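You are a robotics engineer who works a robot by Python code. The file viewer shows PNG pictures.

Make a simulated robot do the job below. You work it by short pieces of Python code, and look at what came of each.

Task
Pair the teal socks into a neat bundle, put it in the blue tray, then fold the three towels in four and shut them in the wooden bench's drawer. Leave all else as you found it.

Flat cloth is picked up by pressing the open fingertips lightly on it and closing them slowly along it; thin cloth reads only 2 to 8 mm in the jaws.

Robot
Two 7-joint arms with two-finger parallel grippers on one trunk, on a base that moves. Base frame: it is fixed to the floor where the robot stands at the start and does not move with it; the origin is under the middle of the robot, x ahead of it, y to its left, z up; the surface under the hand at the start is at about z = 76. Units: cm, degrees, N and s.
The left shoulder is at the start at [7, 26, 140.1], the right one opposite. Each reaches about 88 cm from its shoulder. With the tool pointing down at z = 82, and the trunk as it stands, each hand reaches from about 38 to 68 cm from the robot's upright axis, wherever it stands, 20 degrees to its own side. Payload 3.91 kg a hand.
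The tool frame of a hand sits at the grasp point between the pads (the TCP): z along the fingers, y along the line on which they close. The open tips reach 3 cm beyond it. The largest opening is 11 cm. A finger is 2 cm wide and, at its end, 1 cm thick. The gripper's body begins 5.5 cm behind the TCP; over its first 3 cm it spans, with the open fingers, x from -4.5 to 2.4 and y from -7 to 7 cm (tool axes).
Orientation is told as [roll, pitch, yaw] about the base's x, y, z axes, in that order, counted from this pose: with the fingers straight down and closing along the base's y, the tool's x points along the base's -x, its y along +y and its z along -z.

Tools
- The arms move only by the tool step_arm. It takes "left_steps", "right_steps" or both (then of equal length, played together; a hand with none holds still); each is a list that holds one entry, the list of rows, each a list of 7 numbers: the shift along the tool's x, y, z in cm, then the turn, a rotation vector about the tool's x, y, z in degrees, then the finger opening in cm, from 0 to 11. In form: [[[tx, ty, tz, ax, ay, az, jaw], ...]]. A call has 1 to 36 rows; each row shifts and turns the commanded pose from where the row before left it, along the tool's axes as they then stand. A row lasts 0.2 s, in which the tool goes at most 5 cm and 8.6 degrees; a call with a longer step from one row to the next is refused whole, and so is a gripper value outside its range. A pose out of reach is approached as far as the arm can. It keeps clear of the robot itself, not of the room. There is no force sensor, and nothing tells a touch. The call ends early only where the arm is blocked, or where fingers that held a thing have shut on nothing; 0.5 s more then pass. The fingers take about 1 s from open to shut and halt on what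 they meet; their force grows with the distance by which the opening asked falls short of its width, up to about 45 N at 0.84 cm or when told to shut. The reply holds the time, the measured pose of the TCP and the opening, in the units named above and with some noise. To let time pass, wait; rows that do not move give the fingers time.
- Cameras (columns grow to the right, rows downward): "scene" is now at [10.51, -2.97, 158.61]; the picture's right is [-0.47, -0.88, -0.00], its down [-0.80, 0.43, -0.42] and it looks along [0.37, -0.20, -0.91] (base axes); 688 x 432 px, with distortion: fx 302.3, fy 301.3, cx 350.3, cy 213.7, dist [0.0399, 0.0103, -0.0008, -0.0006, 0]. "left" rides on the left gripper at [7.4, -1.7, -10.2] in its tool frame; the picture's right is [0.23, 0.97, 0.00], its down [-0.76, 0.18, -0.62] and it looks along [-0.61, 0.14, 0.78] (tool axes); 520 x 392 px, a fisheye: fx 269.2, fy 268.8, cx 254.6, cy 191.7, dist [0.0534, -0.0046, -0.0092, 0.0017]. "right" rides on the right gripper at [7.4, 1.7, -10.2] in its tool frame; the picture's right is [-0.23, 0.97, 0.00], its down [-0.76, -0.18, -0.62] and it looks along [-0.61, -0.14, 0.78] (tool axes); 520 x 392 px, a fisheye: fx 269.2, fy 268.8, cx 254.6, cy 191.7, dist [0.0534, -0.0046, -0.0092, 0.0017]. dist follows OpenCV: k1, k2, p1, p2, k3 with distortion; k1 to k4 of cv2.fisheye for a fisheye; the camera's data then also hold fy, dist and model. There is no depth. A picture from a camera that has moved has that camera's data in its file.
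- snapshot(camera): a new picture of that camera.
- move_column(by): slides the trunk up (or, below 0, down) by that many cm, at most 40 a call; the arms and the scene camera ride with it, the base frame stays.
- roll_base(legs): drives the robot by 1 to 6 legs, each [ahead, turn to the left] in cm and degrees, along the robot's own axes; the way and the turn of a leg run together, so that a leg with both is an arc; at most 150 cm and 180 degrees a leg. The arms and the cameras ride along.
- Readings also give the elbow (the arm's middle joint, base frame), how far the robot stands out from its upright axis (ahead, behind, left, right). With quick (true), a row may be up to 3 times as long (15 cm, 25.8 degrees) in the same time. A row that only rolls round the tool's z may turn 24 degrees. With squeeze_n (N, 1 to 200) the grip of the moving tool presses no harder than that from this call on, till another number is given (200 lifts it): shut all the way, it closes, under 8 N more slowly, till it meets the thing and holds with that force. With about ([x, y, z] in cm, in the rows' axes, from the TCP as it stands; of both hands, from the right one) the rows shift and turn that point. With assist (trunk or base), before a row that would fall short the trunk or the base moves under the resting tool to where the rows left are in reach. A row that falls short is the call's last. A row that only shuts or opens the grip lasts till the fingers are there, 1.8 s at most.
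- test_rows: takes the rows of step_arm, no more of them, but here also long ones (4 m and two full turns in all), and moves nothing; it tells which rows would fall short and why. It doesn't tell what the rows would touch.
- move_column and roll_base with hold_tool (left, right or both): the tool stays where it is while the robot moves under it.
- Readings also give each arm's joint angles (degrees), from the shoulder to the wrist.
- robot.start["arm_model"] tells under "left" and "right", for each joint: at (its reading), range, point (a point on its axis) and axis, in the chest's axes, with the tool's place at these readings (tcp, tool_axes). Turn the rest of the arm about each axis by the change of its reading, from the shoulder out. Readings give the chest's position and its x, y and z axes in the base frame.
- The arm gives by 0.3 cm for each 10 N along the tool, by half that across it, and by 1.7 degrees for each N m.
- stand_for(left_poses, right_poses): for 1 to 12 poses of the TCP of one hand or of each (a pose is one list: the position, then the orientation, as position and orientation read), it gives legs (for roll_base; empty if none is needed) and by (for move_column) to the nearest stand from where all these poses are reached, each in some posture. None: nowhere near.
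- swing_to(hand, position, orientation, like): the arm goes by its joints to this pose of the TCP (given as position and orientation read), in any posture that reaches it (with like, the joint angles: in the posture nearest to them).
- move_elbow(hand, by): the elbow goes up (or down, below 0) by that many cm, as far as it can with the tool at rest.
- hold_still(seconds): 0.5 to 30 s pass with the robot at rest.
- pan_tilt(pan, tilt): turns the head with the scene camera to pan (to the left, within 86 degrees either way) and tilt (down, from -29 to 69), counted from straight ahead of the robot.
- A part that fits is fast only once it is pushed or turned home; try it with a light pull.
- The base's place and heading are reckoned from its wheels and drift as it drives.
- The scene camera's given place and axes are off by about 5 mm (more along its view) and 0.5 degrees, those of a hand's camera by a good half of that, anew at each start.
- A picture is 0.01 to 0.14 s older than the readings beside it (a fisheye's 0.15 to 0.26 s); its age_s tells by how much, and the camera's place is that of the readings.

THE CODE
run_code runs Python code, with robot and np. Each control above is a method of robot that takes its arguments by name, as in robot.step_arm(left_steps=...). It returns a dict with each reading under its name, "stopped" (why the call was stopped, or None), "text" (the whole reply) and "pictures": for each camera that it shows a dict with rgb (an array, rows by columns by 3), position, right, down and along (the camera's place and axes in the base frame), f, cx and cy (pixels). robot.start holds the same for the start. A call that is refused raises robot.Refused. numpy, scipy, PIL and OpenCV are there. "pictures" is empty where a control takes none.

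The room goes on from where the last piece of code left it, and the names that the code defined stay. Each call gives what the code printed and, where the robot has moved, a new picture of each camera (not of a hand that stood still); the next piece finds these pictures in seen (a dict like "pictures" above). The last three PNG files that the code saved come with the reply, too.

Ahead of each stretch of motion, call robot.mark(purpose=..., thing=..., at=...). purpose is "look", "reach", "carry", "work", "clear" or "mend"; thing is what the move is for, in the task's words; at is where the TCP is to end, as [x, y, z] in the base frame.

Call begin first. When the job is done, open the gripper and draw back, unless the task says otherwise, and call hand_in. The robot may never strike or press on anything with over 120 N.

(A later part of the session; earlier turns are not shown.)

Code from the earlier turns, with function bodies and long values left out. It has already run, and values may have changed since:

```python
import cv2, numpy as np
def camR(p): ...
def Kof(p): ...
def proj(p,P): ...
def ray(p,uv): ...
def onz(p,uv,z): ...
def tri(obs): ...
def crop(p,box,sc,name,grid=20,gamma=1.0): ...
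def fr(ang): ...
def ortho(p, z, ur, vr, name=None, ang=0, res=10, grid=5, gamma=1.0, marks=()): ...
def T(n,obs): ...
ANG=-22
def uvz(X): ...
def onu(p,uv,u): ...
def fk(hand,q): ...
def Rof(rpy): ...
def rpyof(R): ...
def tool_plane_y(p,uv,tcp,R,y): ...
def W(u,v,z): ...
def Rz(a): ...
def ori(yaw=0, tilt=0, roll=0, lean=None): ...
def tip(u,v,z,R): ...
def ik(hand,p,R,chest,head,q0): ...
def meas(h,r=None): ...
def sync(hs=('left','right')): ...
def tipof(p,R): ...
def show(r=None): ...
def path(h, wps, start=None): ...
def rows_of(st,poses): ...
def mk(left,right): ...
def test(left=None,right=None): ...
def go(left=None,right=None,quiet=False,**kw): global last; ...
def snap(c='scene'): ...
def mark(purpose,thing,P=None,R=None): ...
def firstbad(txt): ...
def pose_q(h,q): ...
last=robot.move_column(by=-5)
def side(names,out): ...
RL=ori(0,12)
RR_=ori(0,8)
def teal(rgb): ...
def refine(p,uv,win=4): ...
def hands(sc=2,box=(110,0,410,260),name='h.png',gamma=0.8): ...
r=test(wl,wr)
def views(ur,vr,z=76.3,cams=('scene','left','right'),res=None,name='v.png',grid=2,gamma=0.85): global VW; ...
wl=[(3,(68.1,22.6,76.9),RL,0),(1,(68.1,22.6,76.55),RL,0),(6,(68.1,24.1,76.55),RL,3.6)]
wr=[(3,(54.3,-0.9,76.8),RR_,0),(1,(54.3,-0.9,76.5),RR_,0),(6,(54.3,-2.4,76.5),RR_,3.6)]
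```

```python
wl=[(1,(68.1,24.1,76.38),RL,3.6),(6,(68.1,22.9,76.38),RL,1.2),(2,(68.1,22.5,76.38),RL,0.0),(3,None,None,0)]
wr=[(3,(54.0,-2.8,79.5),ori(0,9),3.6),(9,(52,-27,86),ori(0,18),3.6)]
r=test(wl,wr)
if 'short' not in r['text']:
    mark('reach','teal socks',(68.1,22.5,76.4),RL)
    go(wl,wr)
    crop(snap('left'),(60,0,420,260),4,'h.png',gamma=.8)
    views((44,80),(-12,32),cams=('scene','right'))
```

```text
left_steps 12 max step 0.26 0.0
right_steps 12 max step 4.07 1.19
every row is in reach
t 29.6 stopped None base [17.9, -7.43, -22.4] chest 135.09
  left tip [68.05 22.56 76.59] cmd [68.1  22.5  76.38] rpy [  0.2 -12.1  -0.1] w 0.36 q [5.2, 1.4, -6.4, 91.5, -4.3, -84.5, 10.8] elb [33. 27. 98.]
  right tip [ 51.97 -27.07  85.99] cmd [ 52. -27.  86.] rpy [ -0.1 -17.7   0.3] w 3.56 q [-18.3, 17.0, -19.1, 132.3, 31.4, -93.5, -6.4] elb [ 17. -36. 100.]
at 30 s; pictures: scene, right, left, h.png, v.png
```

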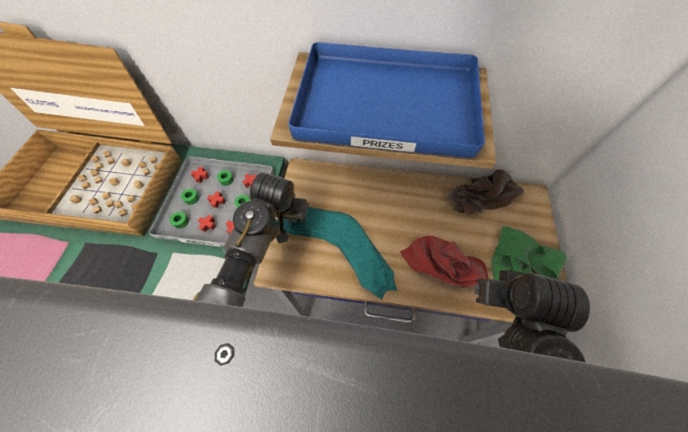

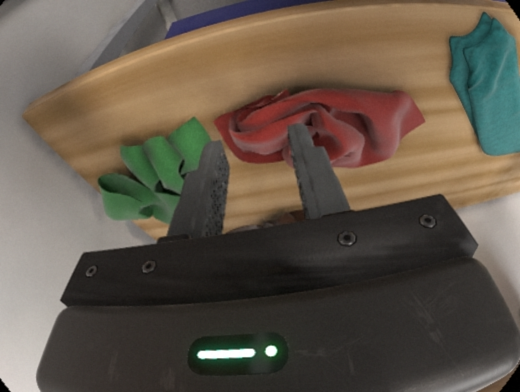

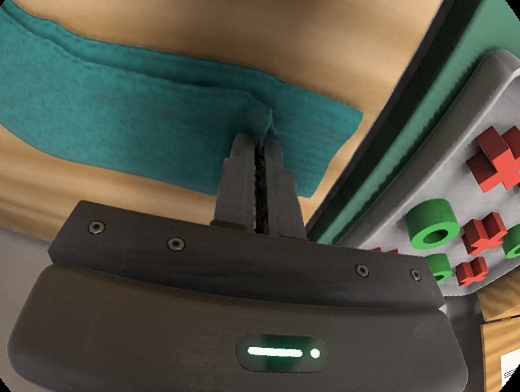

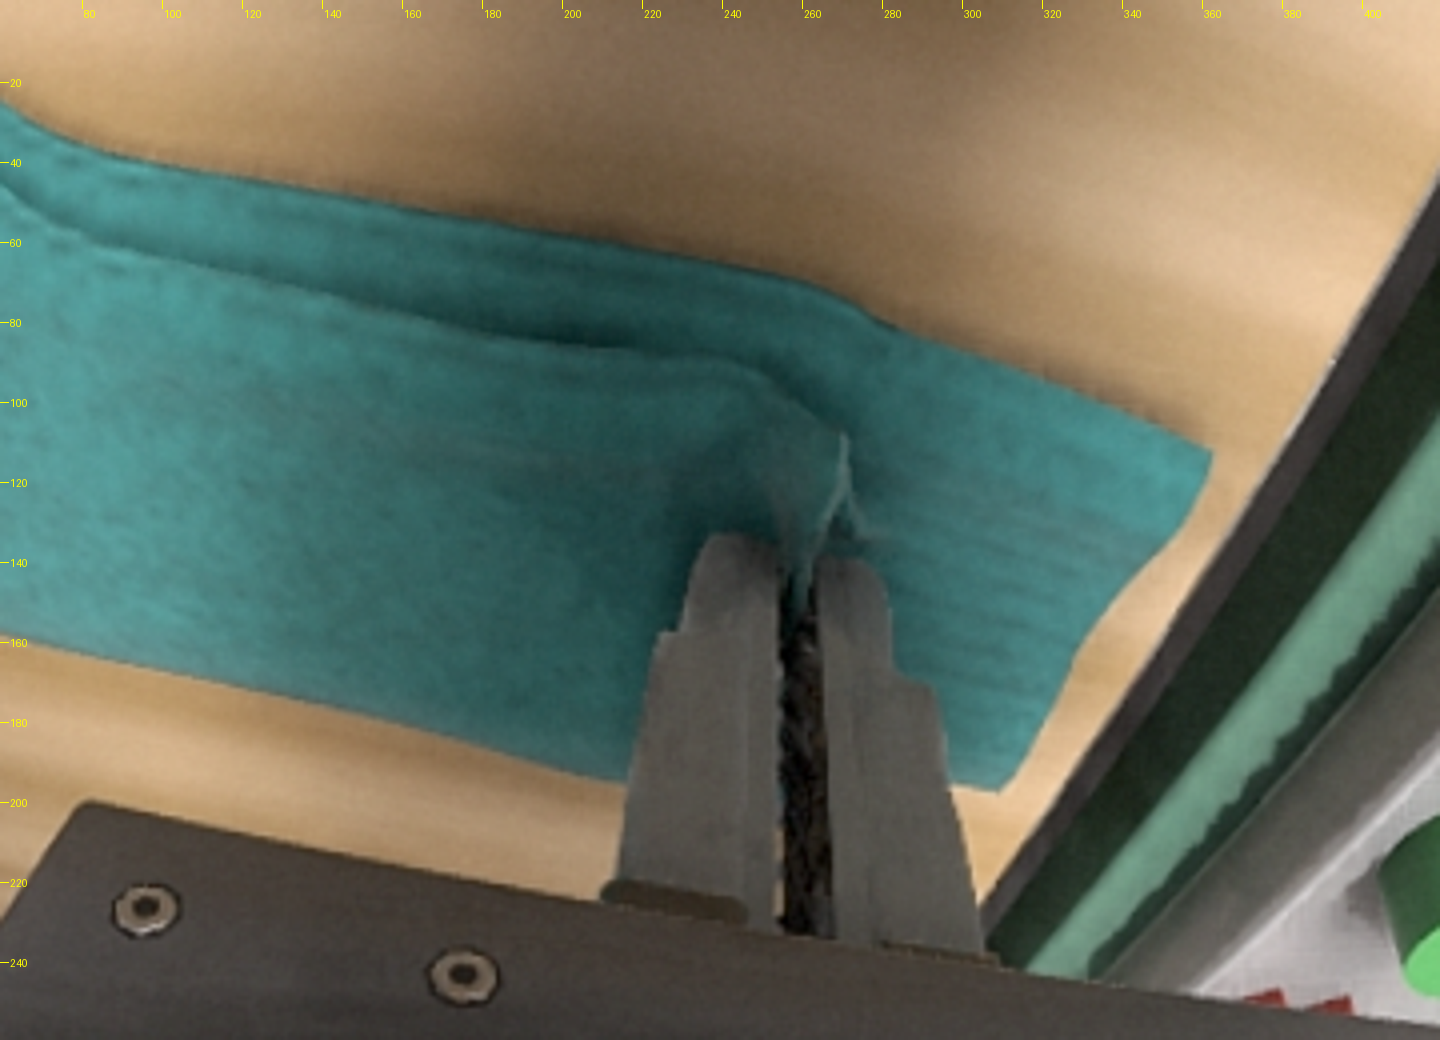

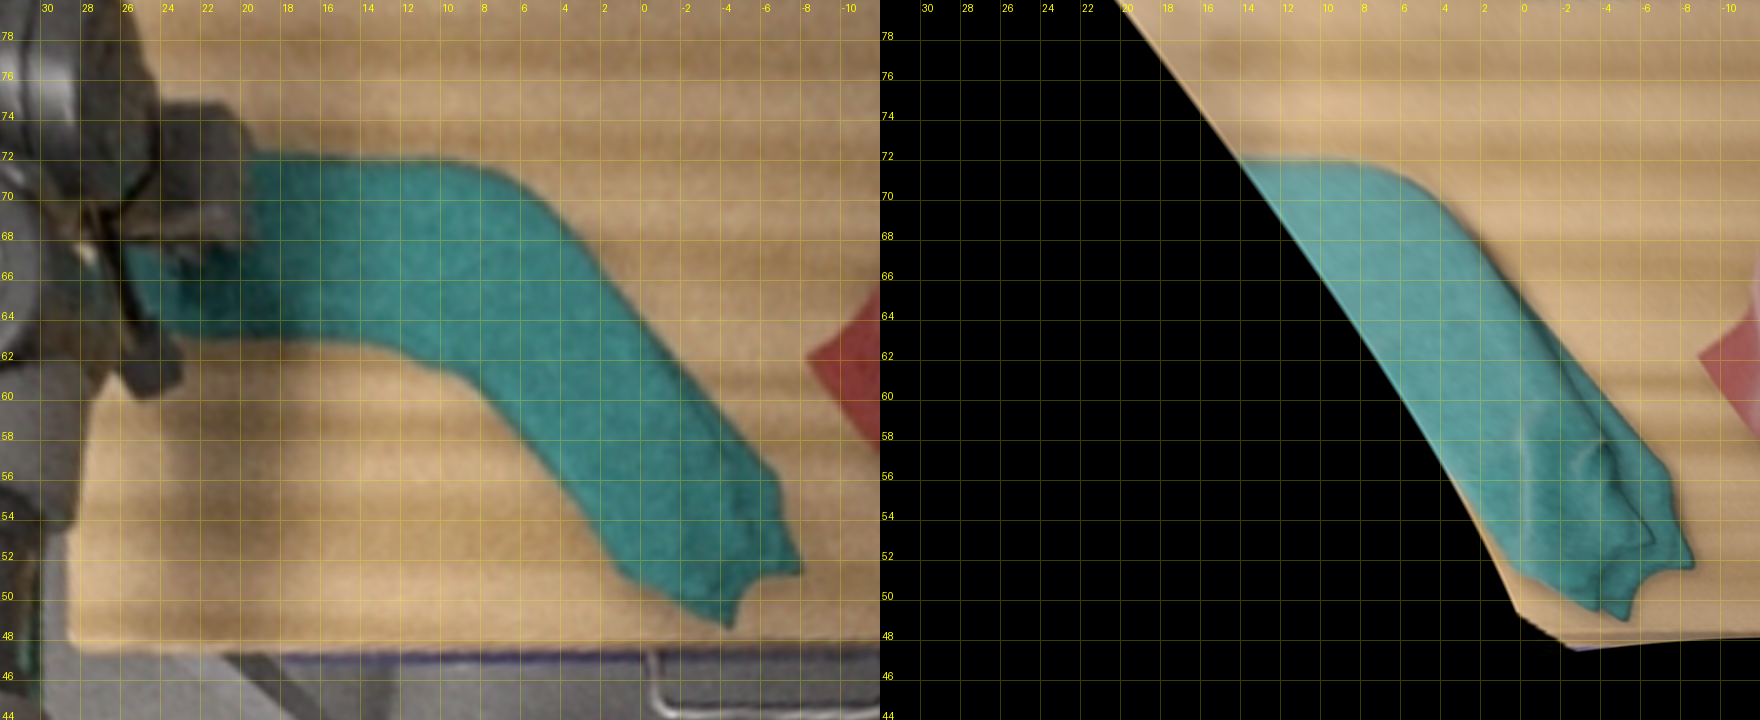

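```python
mark('mend','teal socks',(68.0,24.3,76.5),RL)
go([(1,(68.1,22.6,76.9),RL,0),(4,(68.0,24.3,77.1),ori(0,12,-2.7),4.3)])
crop(snap('left'),(60,0,420,260),4,'h.png',gamma=.8)
views((60,76),(16,32),cams=('left',),grid=1)
```

```text
t 31.0 stopped None base [17.9, -7.43, -22.4] chest 135.09
  left tip [67.97 24.33 77.09] cmd [68.  24.3 77.1] rpy [ -2.8 -12.   -0. ] w 4.26 q [4.7, -2.6, 4.1, 92.8, -8.6, -85.5, 4.3] elb [32. 25. 98.]
  right tip [ 52.01 -27.05  85.98] cmd [ 52. -27.  86.] rpy [ -0.1 -17.7   0.3] w 3.56 q [-18.3, 17.0, -19.1, 132.3, 31.3, -93.5, -6.2] elb [ 17. -36. 100.]
at 31 s; pictures: scene, left, h.png, v.png
```

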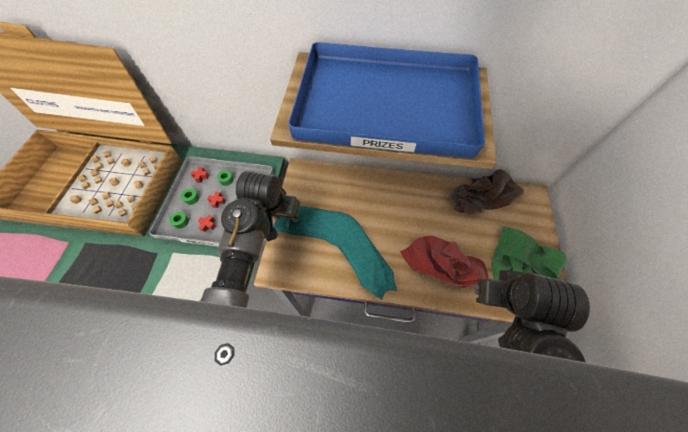

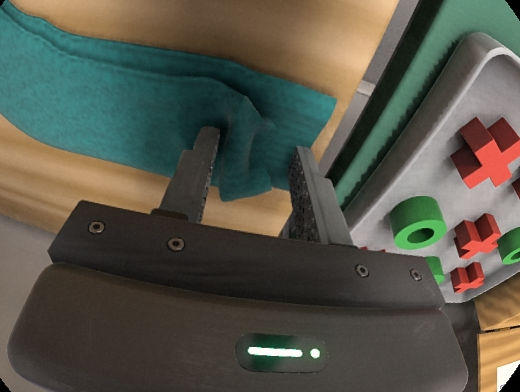

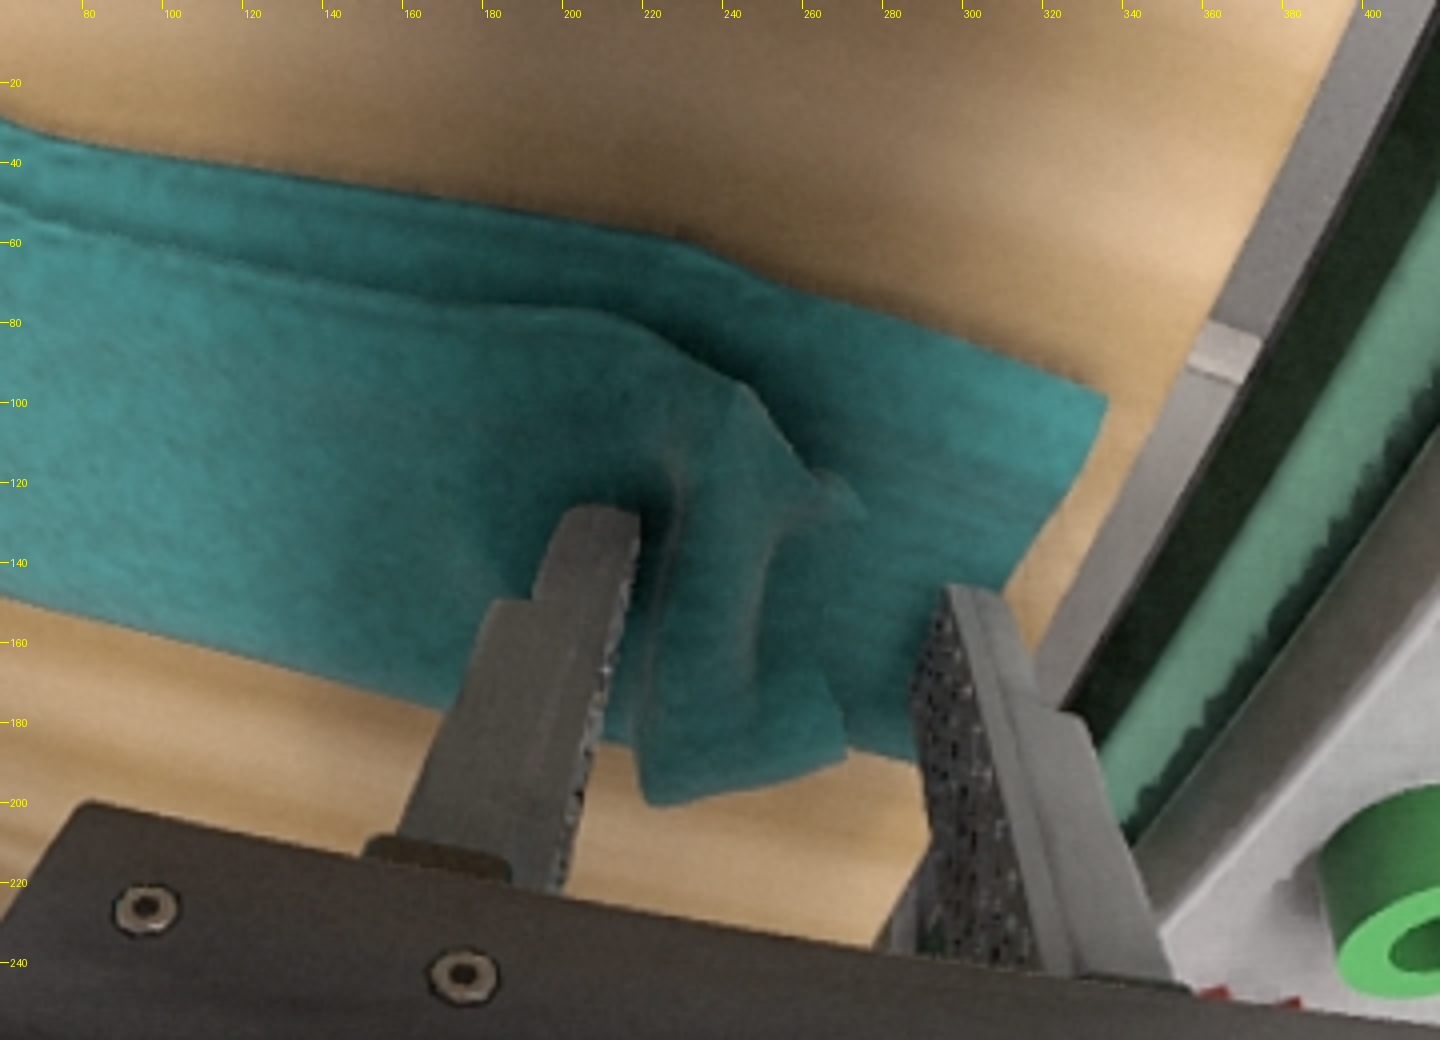

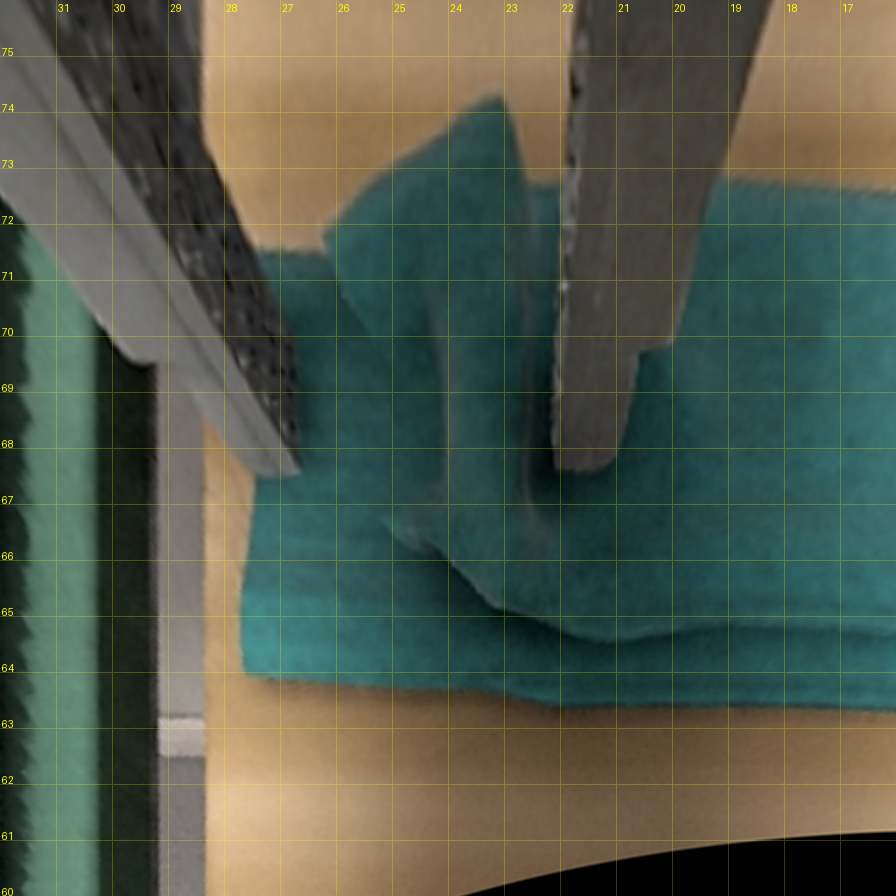

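```python
def scoop(u,v,z,yaw,tilt,o0,dz,sgn,keep=1.0,step=0.45,endroll=True):
    # close from opening o0; outer finger on tool side sgn*y, lower by dz; keep=1: inner finger stays in place
    y=uvz(ori(yaw)[:,1]); w=[]
    os_=list(np.linspace(o0,1.2,max(2,int(round((o0-1.2)/step))+1)))[1:]+[0.6,0.0,0.0]
    for o in os_:
        oe=max(o,0.5); ro=-sgn*np.degrees(np.arctan(dz/(max(o,1.2)+1))); s=-sgn*keep*(o0-oe)/2
        w.append((1,(u+s*y[0],v+s*y[1],z),ori(yaw,tilt,ro),o))
    return w
mark('reach','teal socks',(68.0,22.1,76.4),RL)
go([(3,(68.0,24.0,76.3),ori(0,12,-2.6),4.3),(1,None,None,None)]+scoop(68.0,24.0,76.3,0,12,4.3,0.24,+1))
crop(snap('left'),(60,0,420,260),4,'h.png',gamma=.8)
```

```text
t 39.1 stopped None base [17.9, -7.43, -22.4] chest 135.09
  left tip [68.08 22.24 76.55] cmd [68.  22.1 76.3] rpy [ -6.1 -12.   -0.1] w 0.78 q [5.2, -6.0, 7.2, 91.2, -10.2, -84.4, 2.3] elb [33. 22. 98.]
  right tip [ 51.97 -27.04  85.98] cmd [ 52. -27.  86.] rpy [ -0.1 -17.7   0.3] w 3.56 q [-18.3, 17.0, -19.1, 132.2, 31.3, -93.5, -6.3] elb [ 17. -36. 100.]
at 39 s; pictures: scene, left, h.png
```

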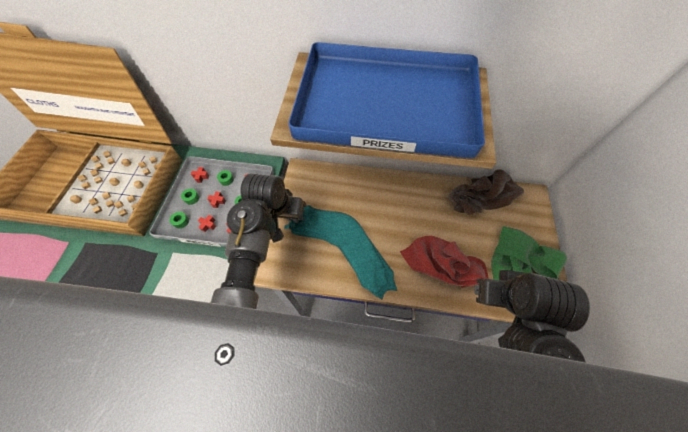

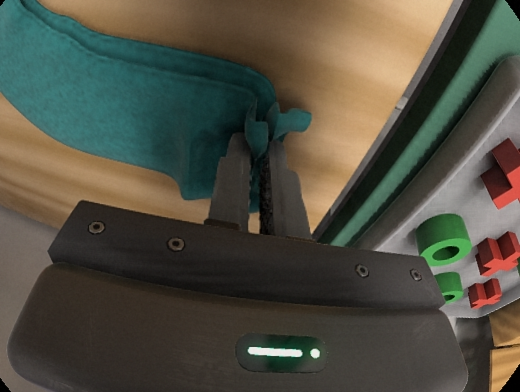

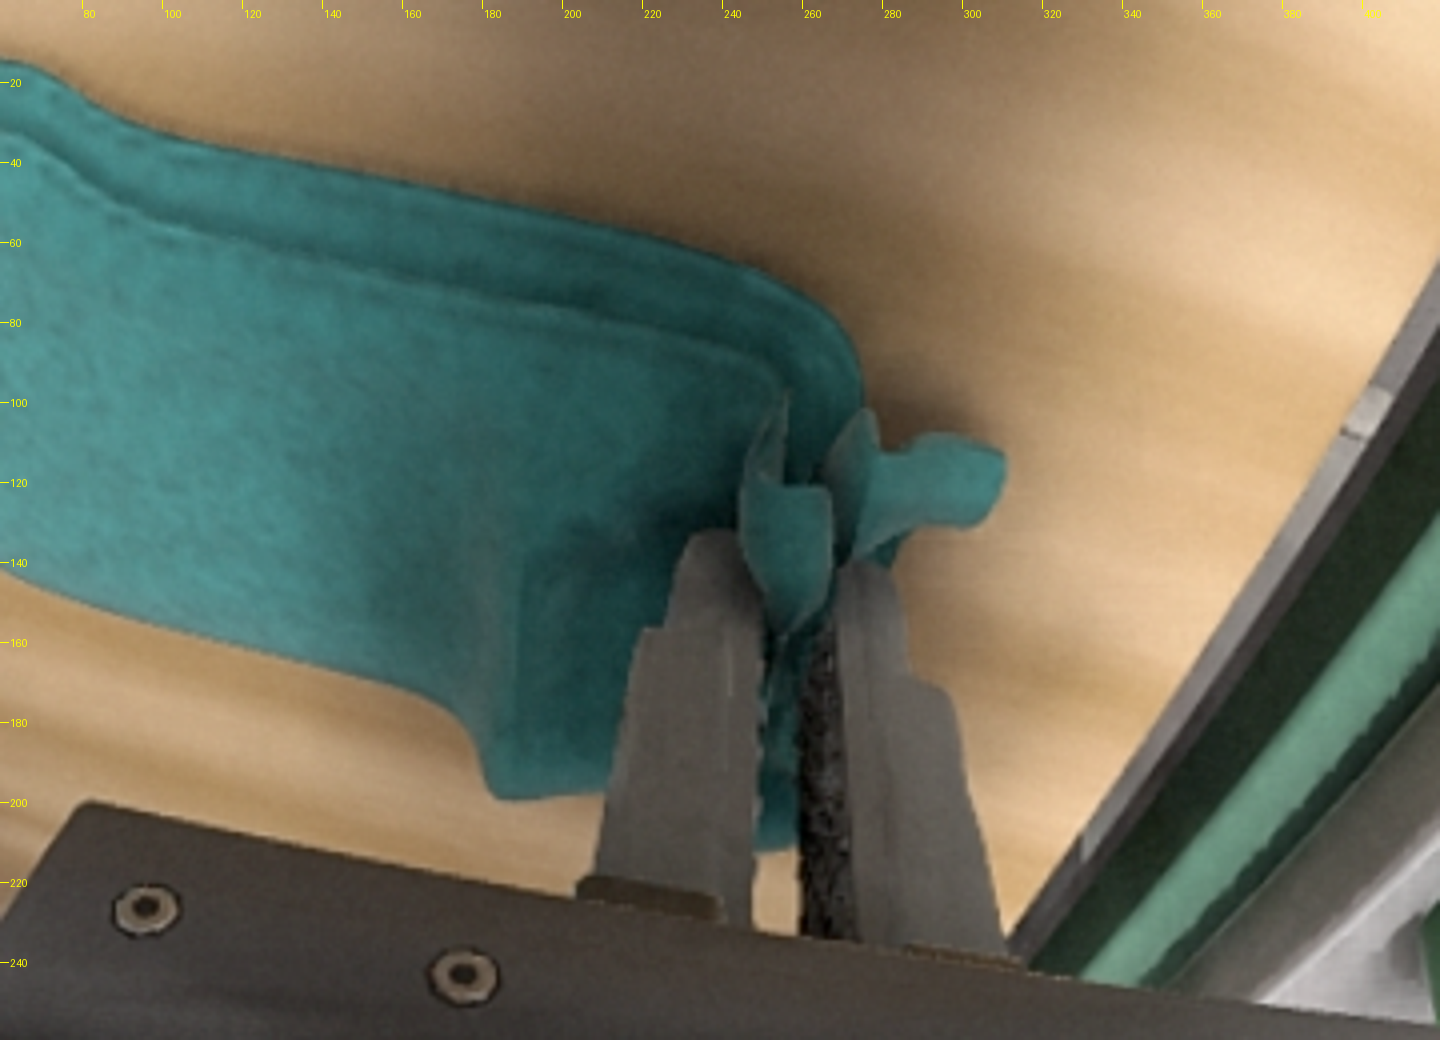

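```python
wl=[(3,(66.9,19.9,80.0),ori(-6,15,-2),0),(5,(62.0,10.5,86.5),ori(-26,22,12),0),(4,(58.2,2.6,82.0),ori(-44,17,27),0),(4,(56.5,-0.7,78.0),ori(-51.5,12,35),0)]
r=test(wl)
def armcheck(h,wps,every=2):
    q=np.array(last[h+'_joint angles']); ch=np.array(last['chest position']); hd=last['robot x, y, heading'][2]
    for i,(p,R,j) in enumerate(path(h,wps)):
        q,e,pts=ik(h,p,R,ch,hd,q)
        if i%every==every-1: print(i+1,'tip',tipof(p,R).round(1),q.round(0),round(e,2),'elb',uvz(pts[3]).round(0),'j5',uvz(pts[4]).round(0),'j6',uvz(pts[5]).round(0))
armcheck('left',wl)
```

```text
left_steps 16 max step 2.91 5.19
every row is in reach
2 tip [67.4 20.9 78.5] [  3.  -4.   2.  97. -10. -86.   4.] 0.0 elb [31. 23. 98.] j5 [55. 24. 98.] j6 [ 62.  23. 100.]
4 tip [66.2 18.6 81.5] [  1.   0.  -9. 104.  -9. -89.   9.] 0.0 elb [30. 26. 97.] j5 [ 53.  22. 101.] j6 [ 60.  20. 103.]
6 tip [64.2 14.7 84.8] [  2.   8. -25. 112. -10. -93.  21.] 0.0 elb [31. 30. 98.] j5 [ 51.  19. 103.] j6 [ 57.  15. 105.]
8 tip [62.  10.5 86.5] [  9.  15. -44. 116. -15. -96.  37.] 0.0 elb [35. 34. 99.] j5 [ 50.  17. 104.] j6 [ 53.  10. 106.]
10 tip [59.9  6.2 84.8] [ 19.  15. -64. 111. -20. -99.  52.] 0.0 elb [ 40.  33. 100.] j5 [ 49.  12. 103.] j6 [ 50.   4. 104.]
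12 tip [58.2  2.6 82. ] [  26.   11.  -78.  102.  -23. -100.   60.] 0.0 elb [ 43.  30. 101.] j5 [ 49.   7. 101.] j6 [ 47.  -1. 101.]
14 tip [57.1  0.4 79.5] [  29.    6.  -87.   94.  -24. -100.   64.] 0.0 elb [ 45.  26. 102.] j5 [48.  3. 99.] j6 [45. -4. 98.]
16 tip [56.5 -0.7 78. ] [  30.    2.  -92.   88.  -24. -100.   65.] 0.0 elb [ 45.  24. 102.] j5 [47.  1. 98.] j6 [44. -6. 96.]
at 39 s; pictures: scene
```

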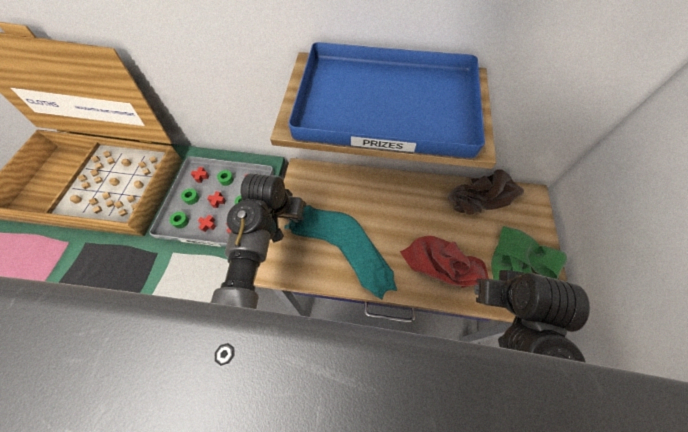

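```python
mark('work','teal socks',(56.5,-0.7,78.0),ori(-51.5,12,35))
go(wl)
crop(snap('left'),(60,0,460,260),4,'h.png',gamma=.8)
views((44,78),(-14,20),cams=('scene','left','right'))
crop(snap('right'),(380,0,520,200),5,'a.png',gamma=.8)
```

```text
t 42.9 stopped None base [17.9, -7.43, -22.4] chest 135.07
  left tip [56.55 -0.66 77.96] cmd [56.5 -0.7 78. ] rpy [ 34.9 -11.9 -51.3] w 0.73 q [30.2, 2.1, -91.6, 87.8, -23.8, -99.8, 64.5] elb [ 45.  24. 102.]
  right tip [ 52.02 -27.03  85.97] cmd [ 52. -27.  86.] rpy [ -0.1 -17.7   0.3] w 3.56 q [-18.3, 17.0, -19.1, 132.3, 31.2, -93.5, -6.2] elb [ 17. -36. 100.]
at 45 s; pictures: scene, left, h.png, v.png, a.png
```

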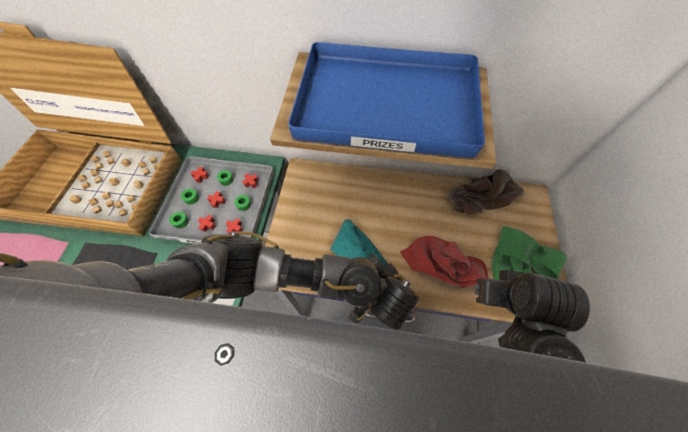

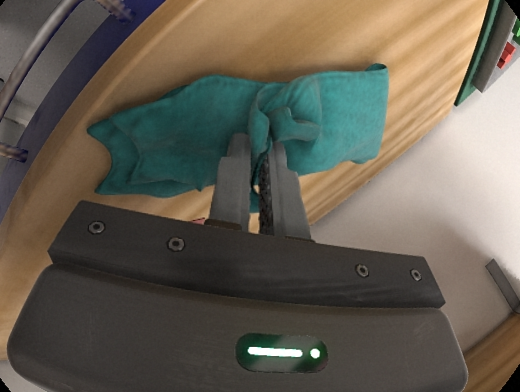

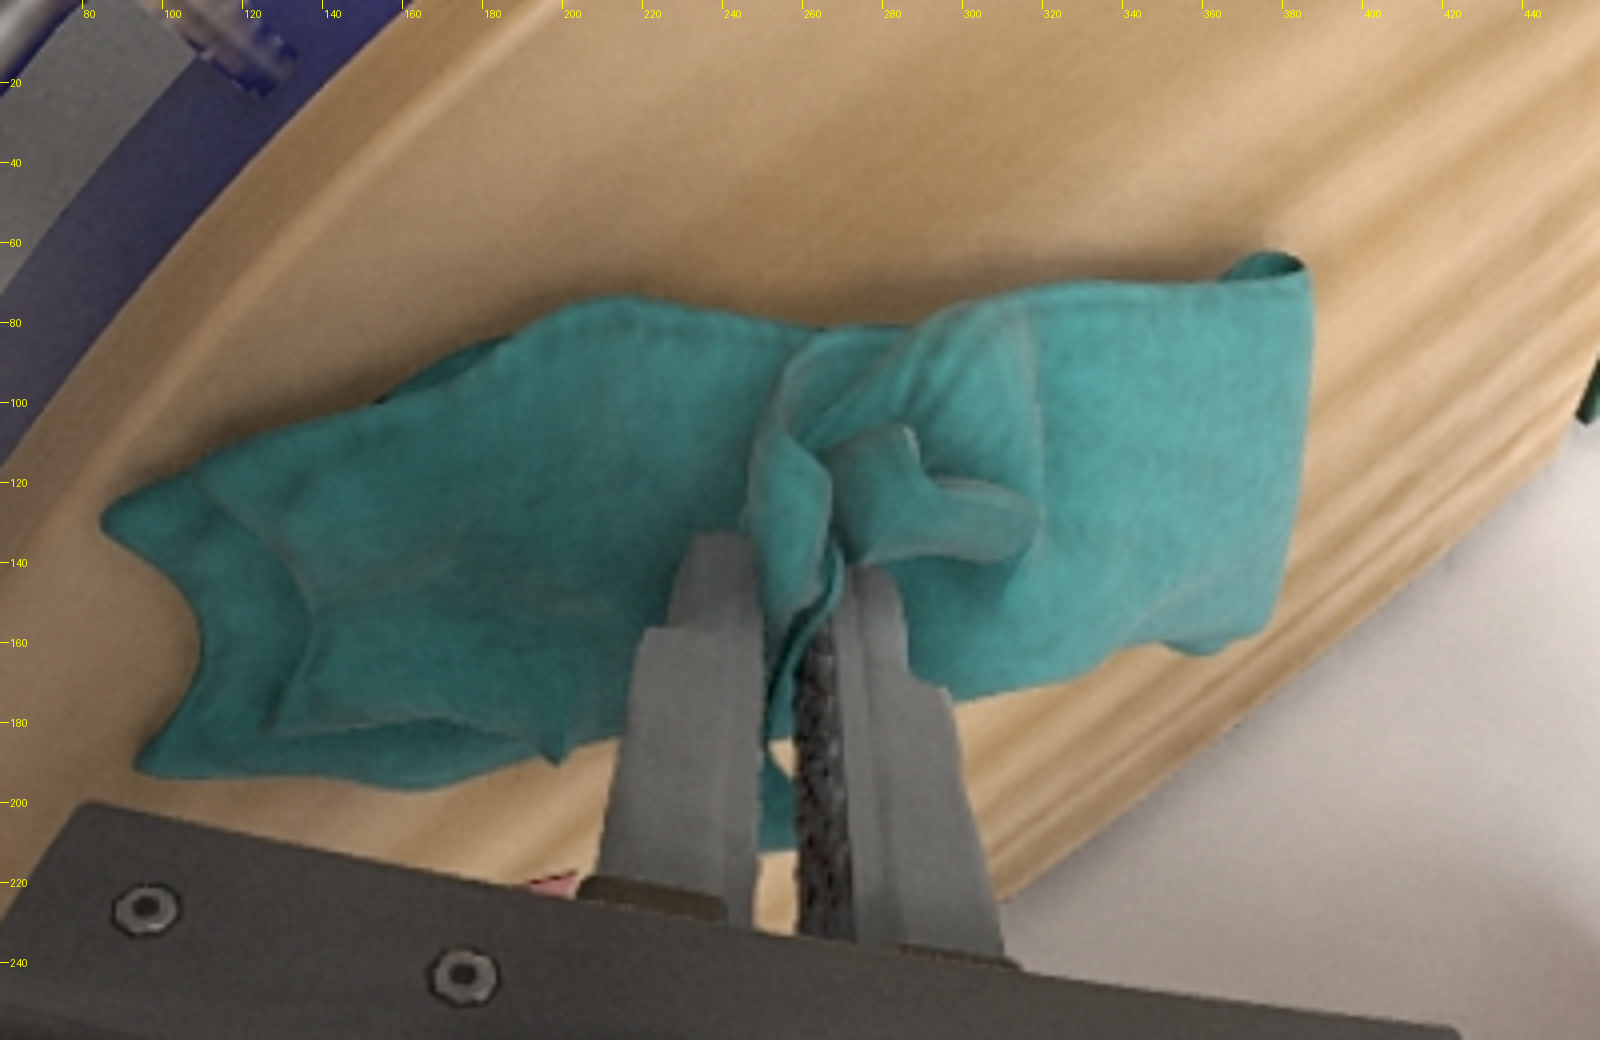

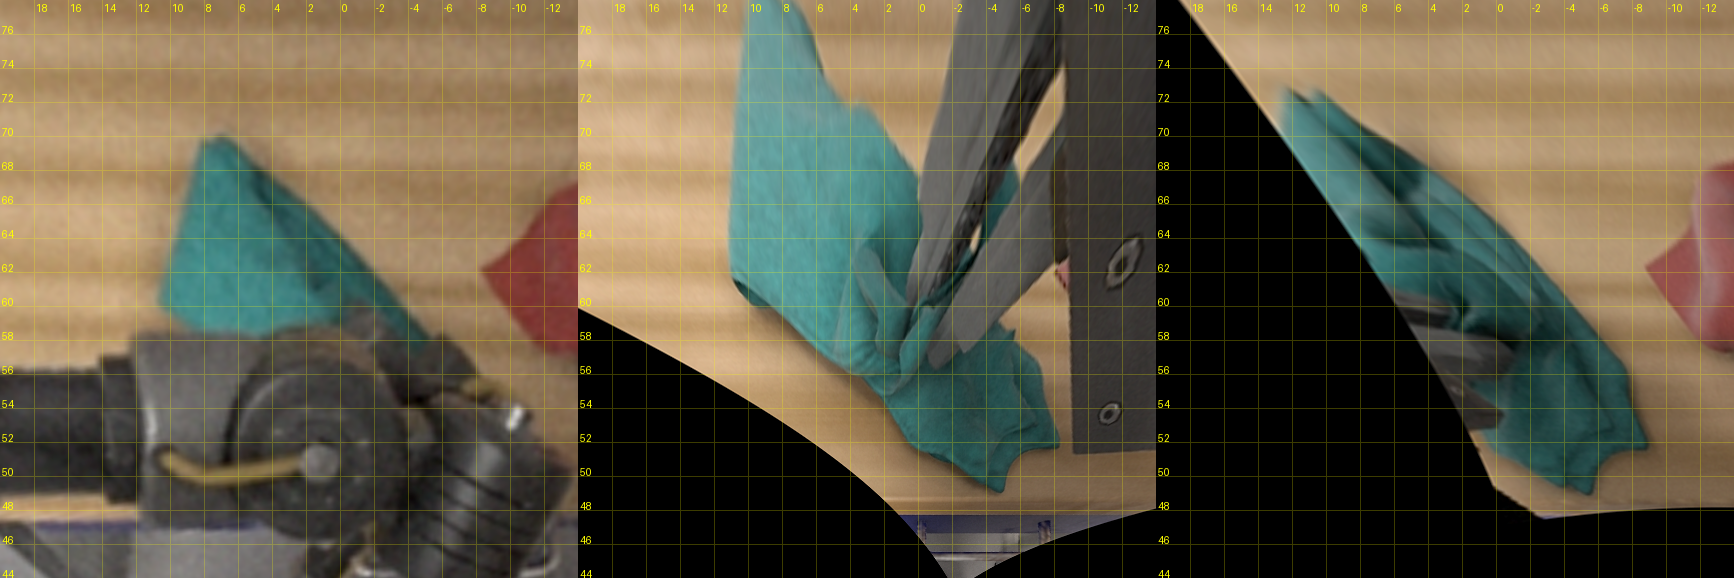

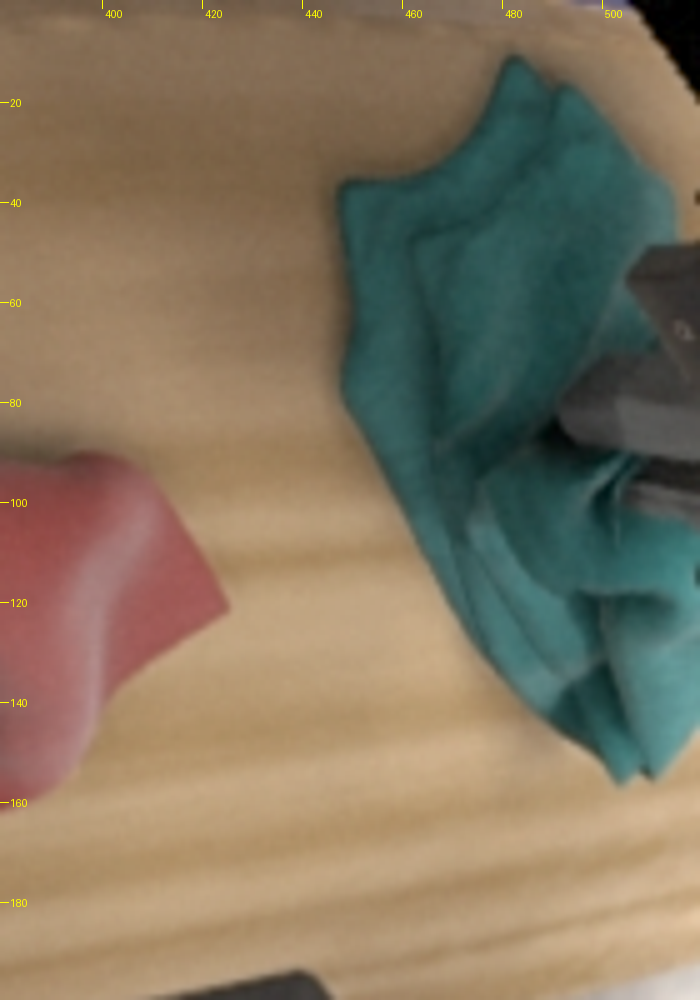

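```python
RF_=ori(-51.5,12,35); yv=uvz(RF_[:,1]); P=np.array([56.5,-0.7,78.0])
mark('clear','teal socks',P+2.0*yv,RF_)
go([(5,P+2.0*yv,RF_,4.8)])
crop(snap('left'),(60,0,460,260),4,'h.png',gamma=.8)
crop(snap('right'),(380,0,520,200),5,'a.png',gamma=.8)
```

```text
t 46.5 stopped None base [17.9, -7.43, -22.4] chest 135.07
  left tip [57.64  0.51 79.09] cmd [57.63  0.51 79.12] rpy [ 34.8 -12.  -51.3] w 4.79 q [30.3, 4.3, -89.0, 90.9, -24.4, -100.5, 62.5] elb [ 45.  26. 102.]
  right tip [ 52.01 -27.04  85.97] cmd [ 52. -27.  86.] rpy [ -0.1 -17.7   0.3] w 3.56 q [-18.3, 17.0, -19.1, 132.3, 31.2, -93.5, -6.2] elb [ 17. -36. 100.]
at 47 s; pictures: scene, left, h.png, a.png
```

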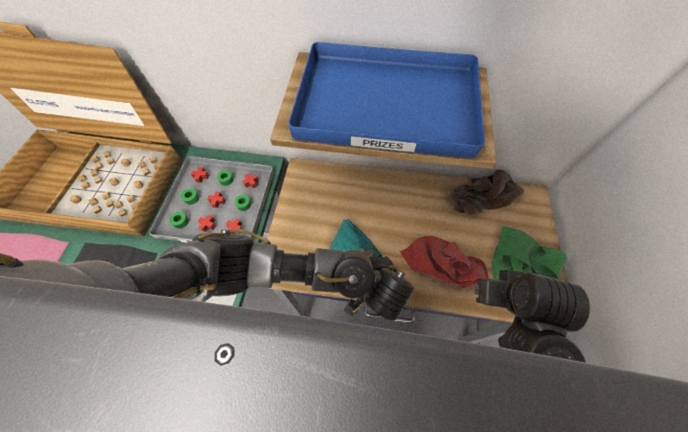

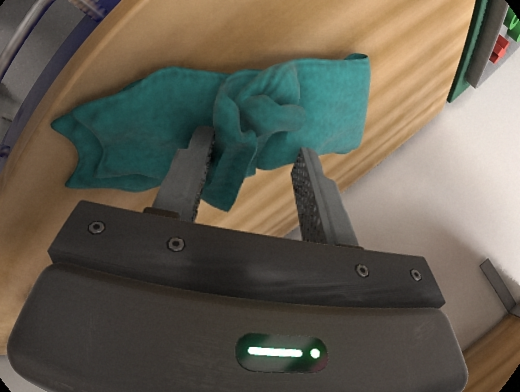

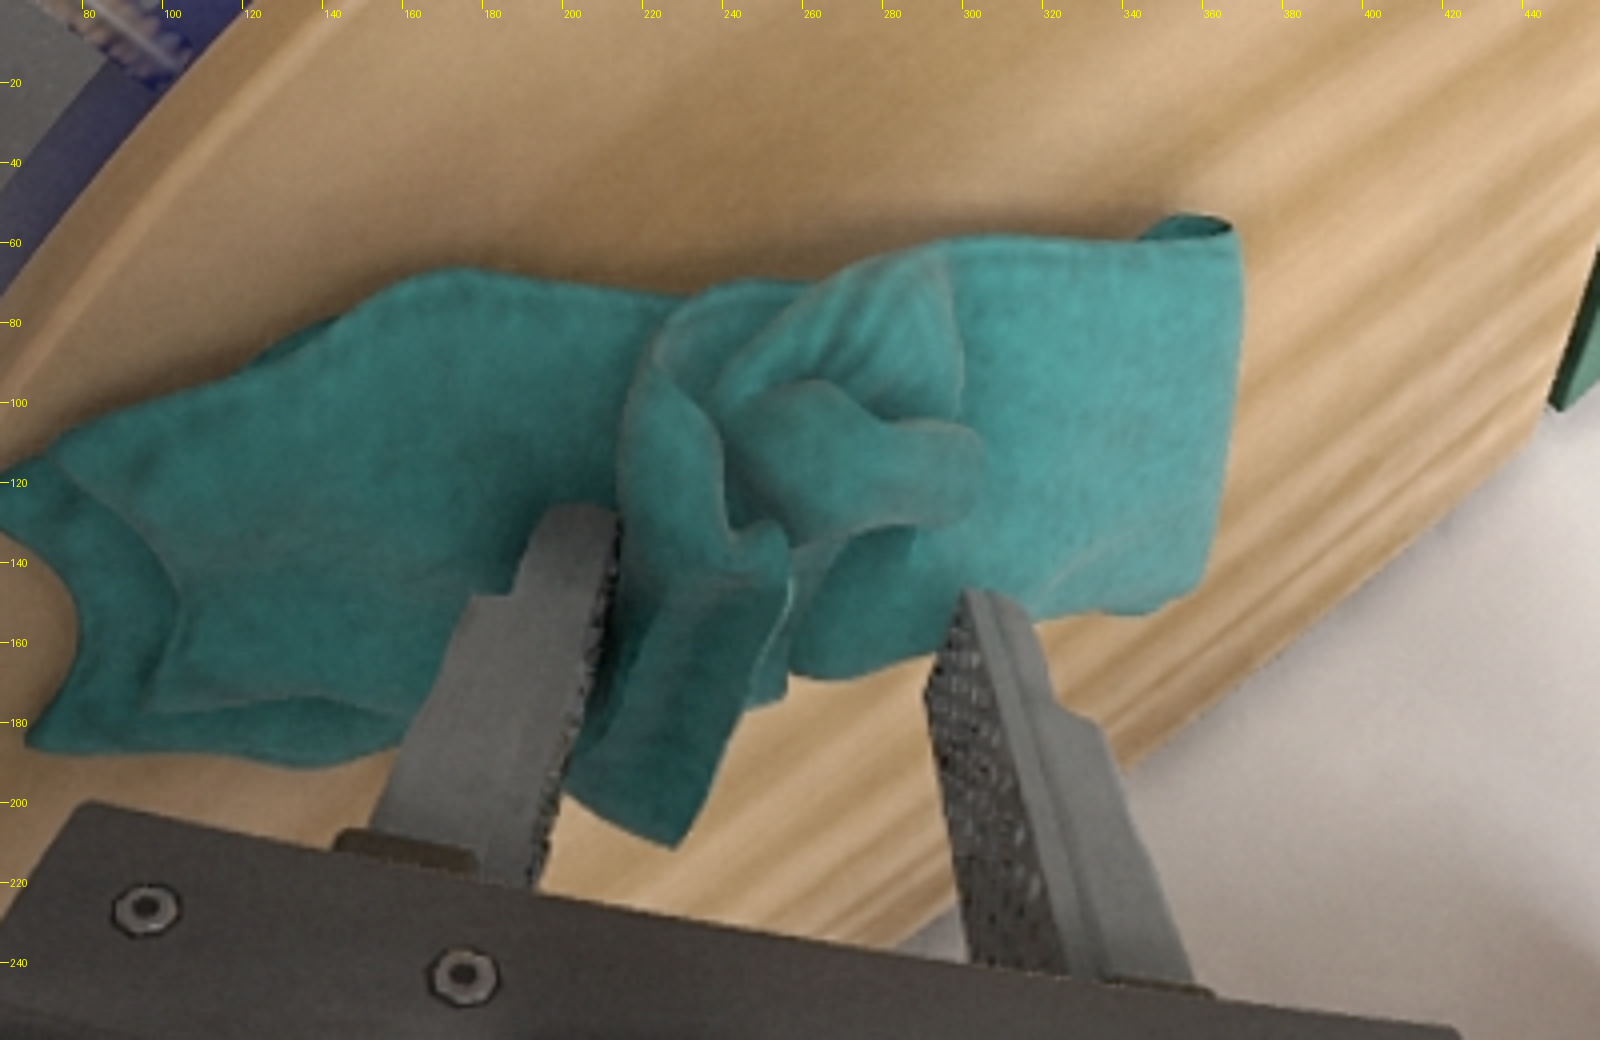

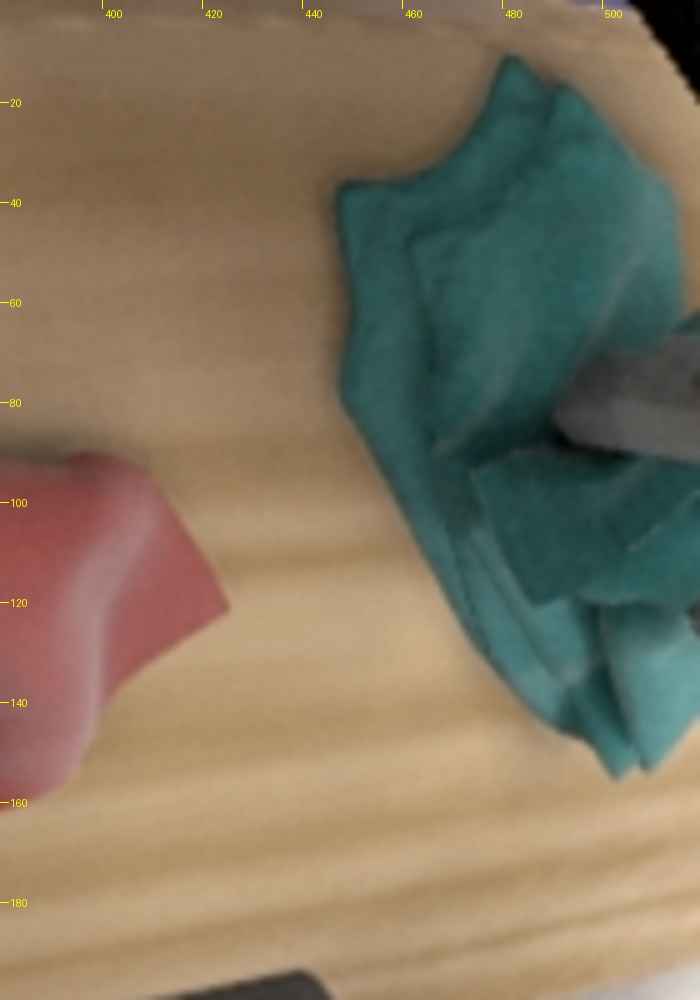

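```python
f=np.array([-0.783,-0.622,0]); P=np.array([56.5,-0.7,0]); Z=lambda z:np.array([0,0,z])
Rc=ori(-51.5,5,4)
wl=[(5,P-1.3*f+Z(77.9),Rc,6.0),(2,P-0.6*f+Z(77.4),Rc,6.0),(7,P+8.5*f+Z(77.2),Rc,6.0)]
r=test(wl)
if 'short' not in r['text']:
    mark('work','teal socks',wl[-1][1],Rc)
    go(wl)
    crop(snap('left'),(120,0,520,260),4,'h.png',gamma=.8)
    views((44,78),(-14,20),cams=('scene','left','right'))
```

```text
left_steps 14 max step 1.81 7.88
every row is in reach
t 54.2 stopped None base [17.9, -7.43, -22.4] chest 135.07
  left tip [49.86 -6.   77.26] cmd [49.84 -5.99 77.2 ] rpy [  4.   -4.9 -51.5] w 6.08 q [6.1, -4.5, -51.7, 91.2, -30.1, -94.1, 30.6] elb [32. 21. 98.]
  right tip [ 52.01 -27.05  85.97] cmd [ 52. -27.  86.] rpy [ -0.1 -17.7   0.3] w 3.56 q [-18.3, 17.0, -19.1, 132.3, 31.2, -93.5, -6.2] elb [ 17. -36. 100.]
at 55 s; pictures: scene, left, h.png, v.png
```

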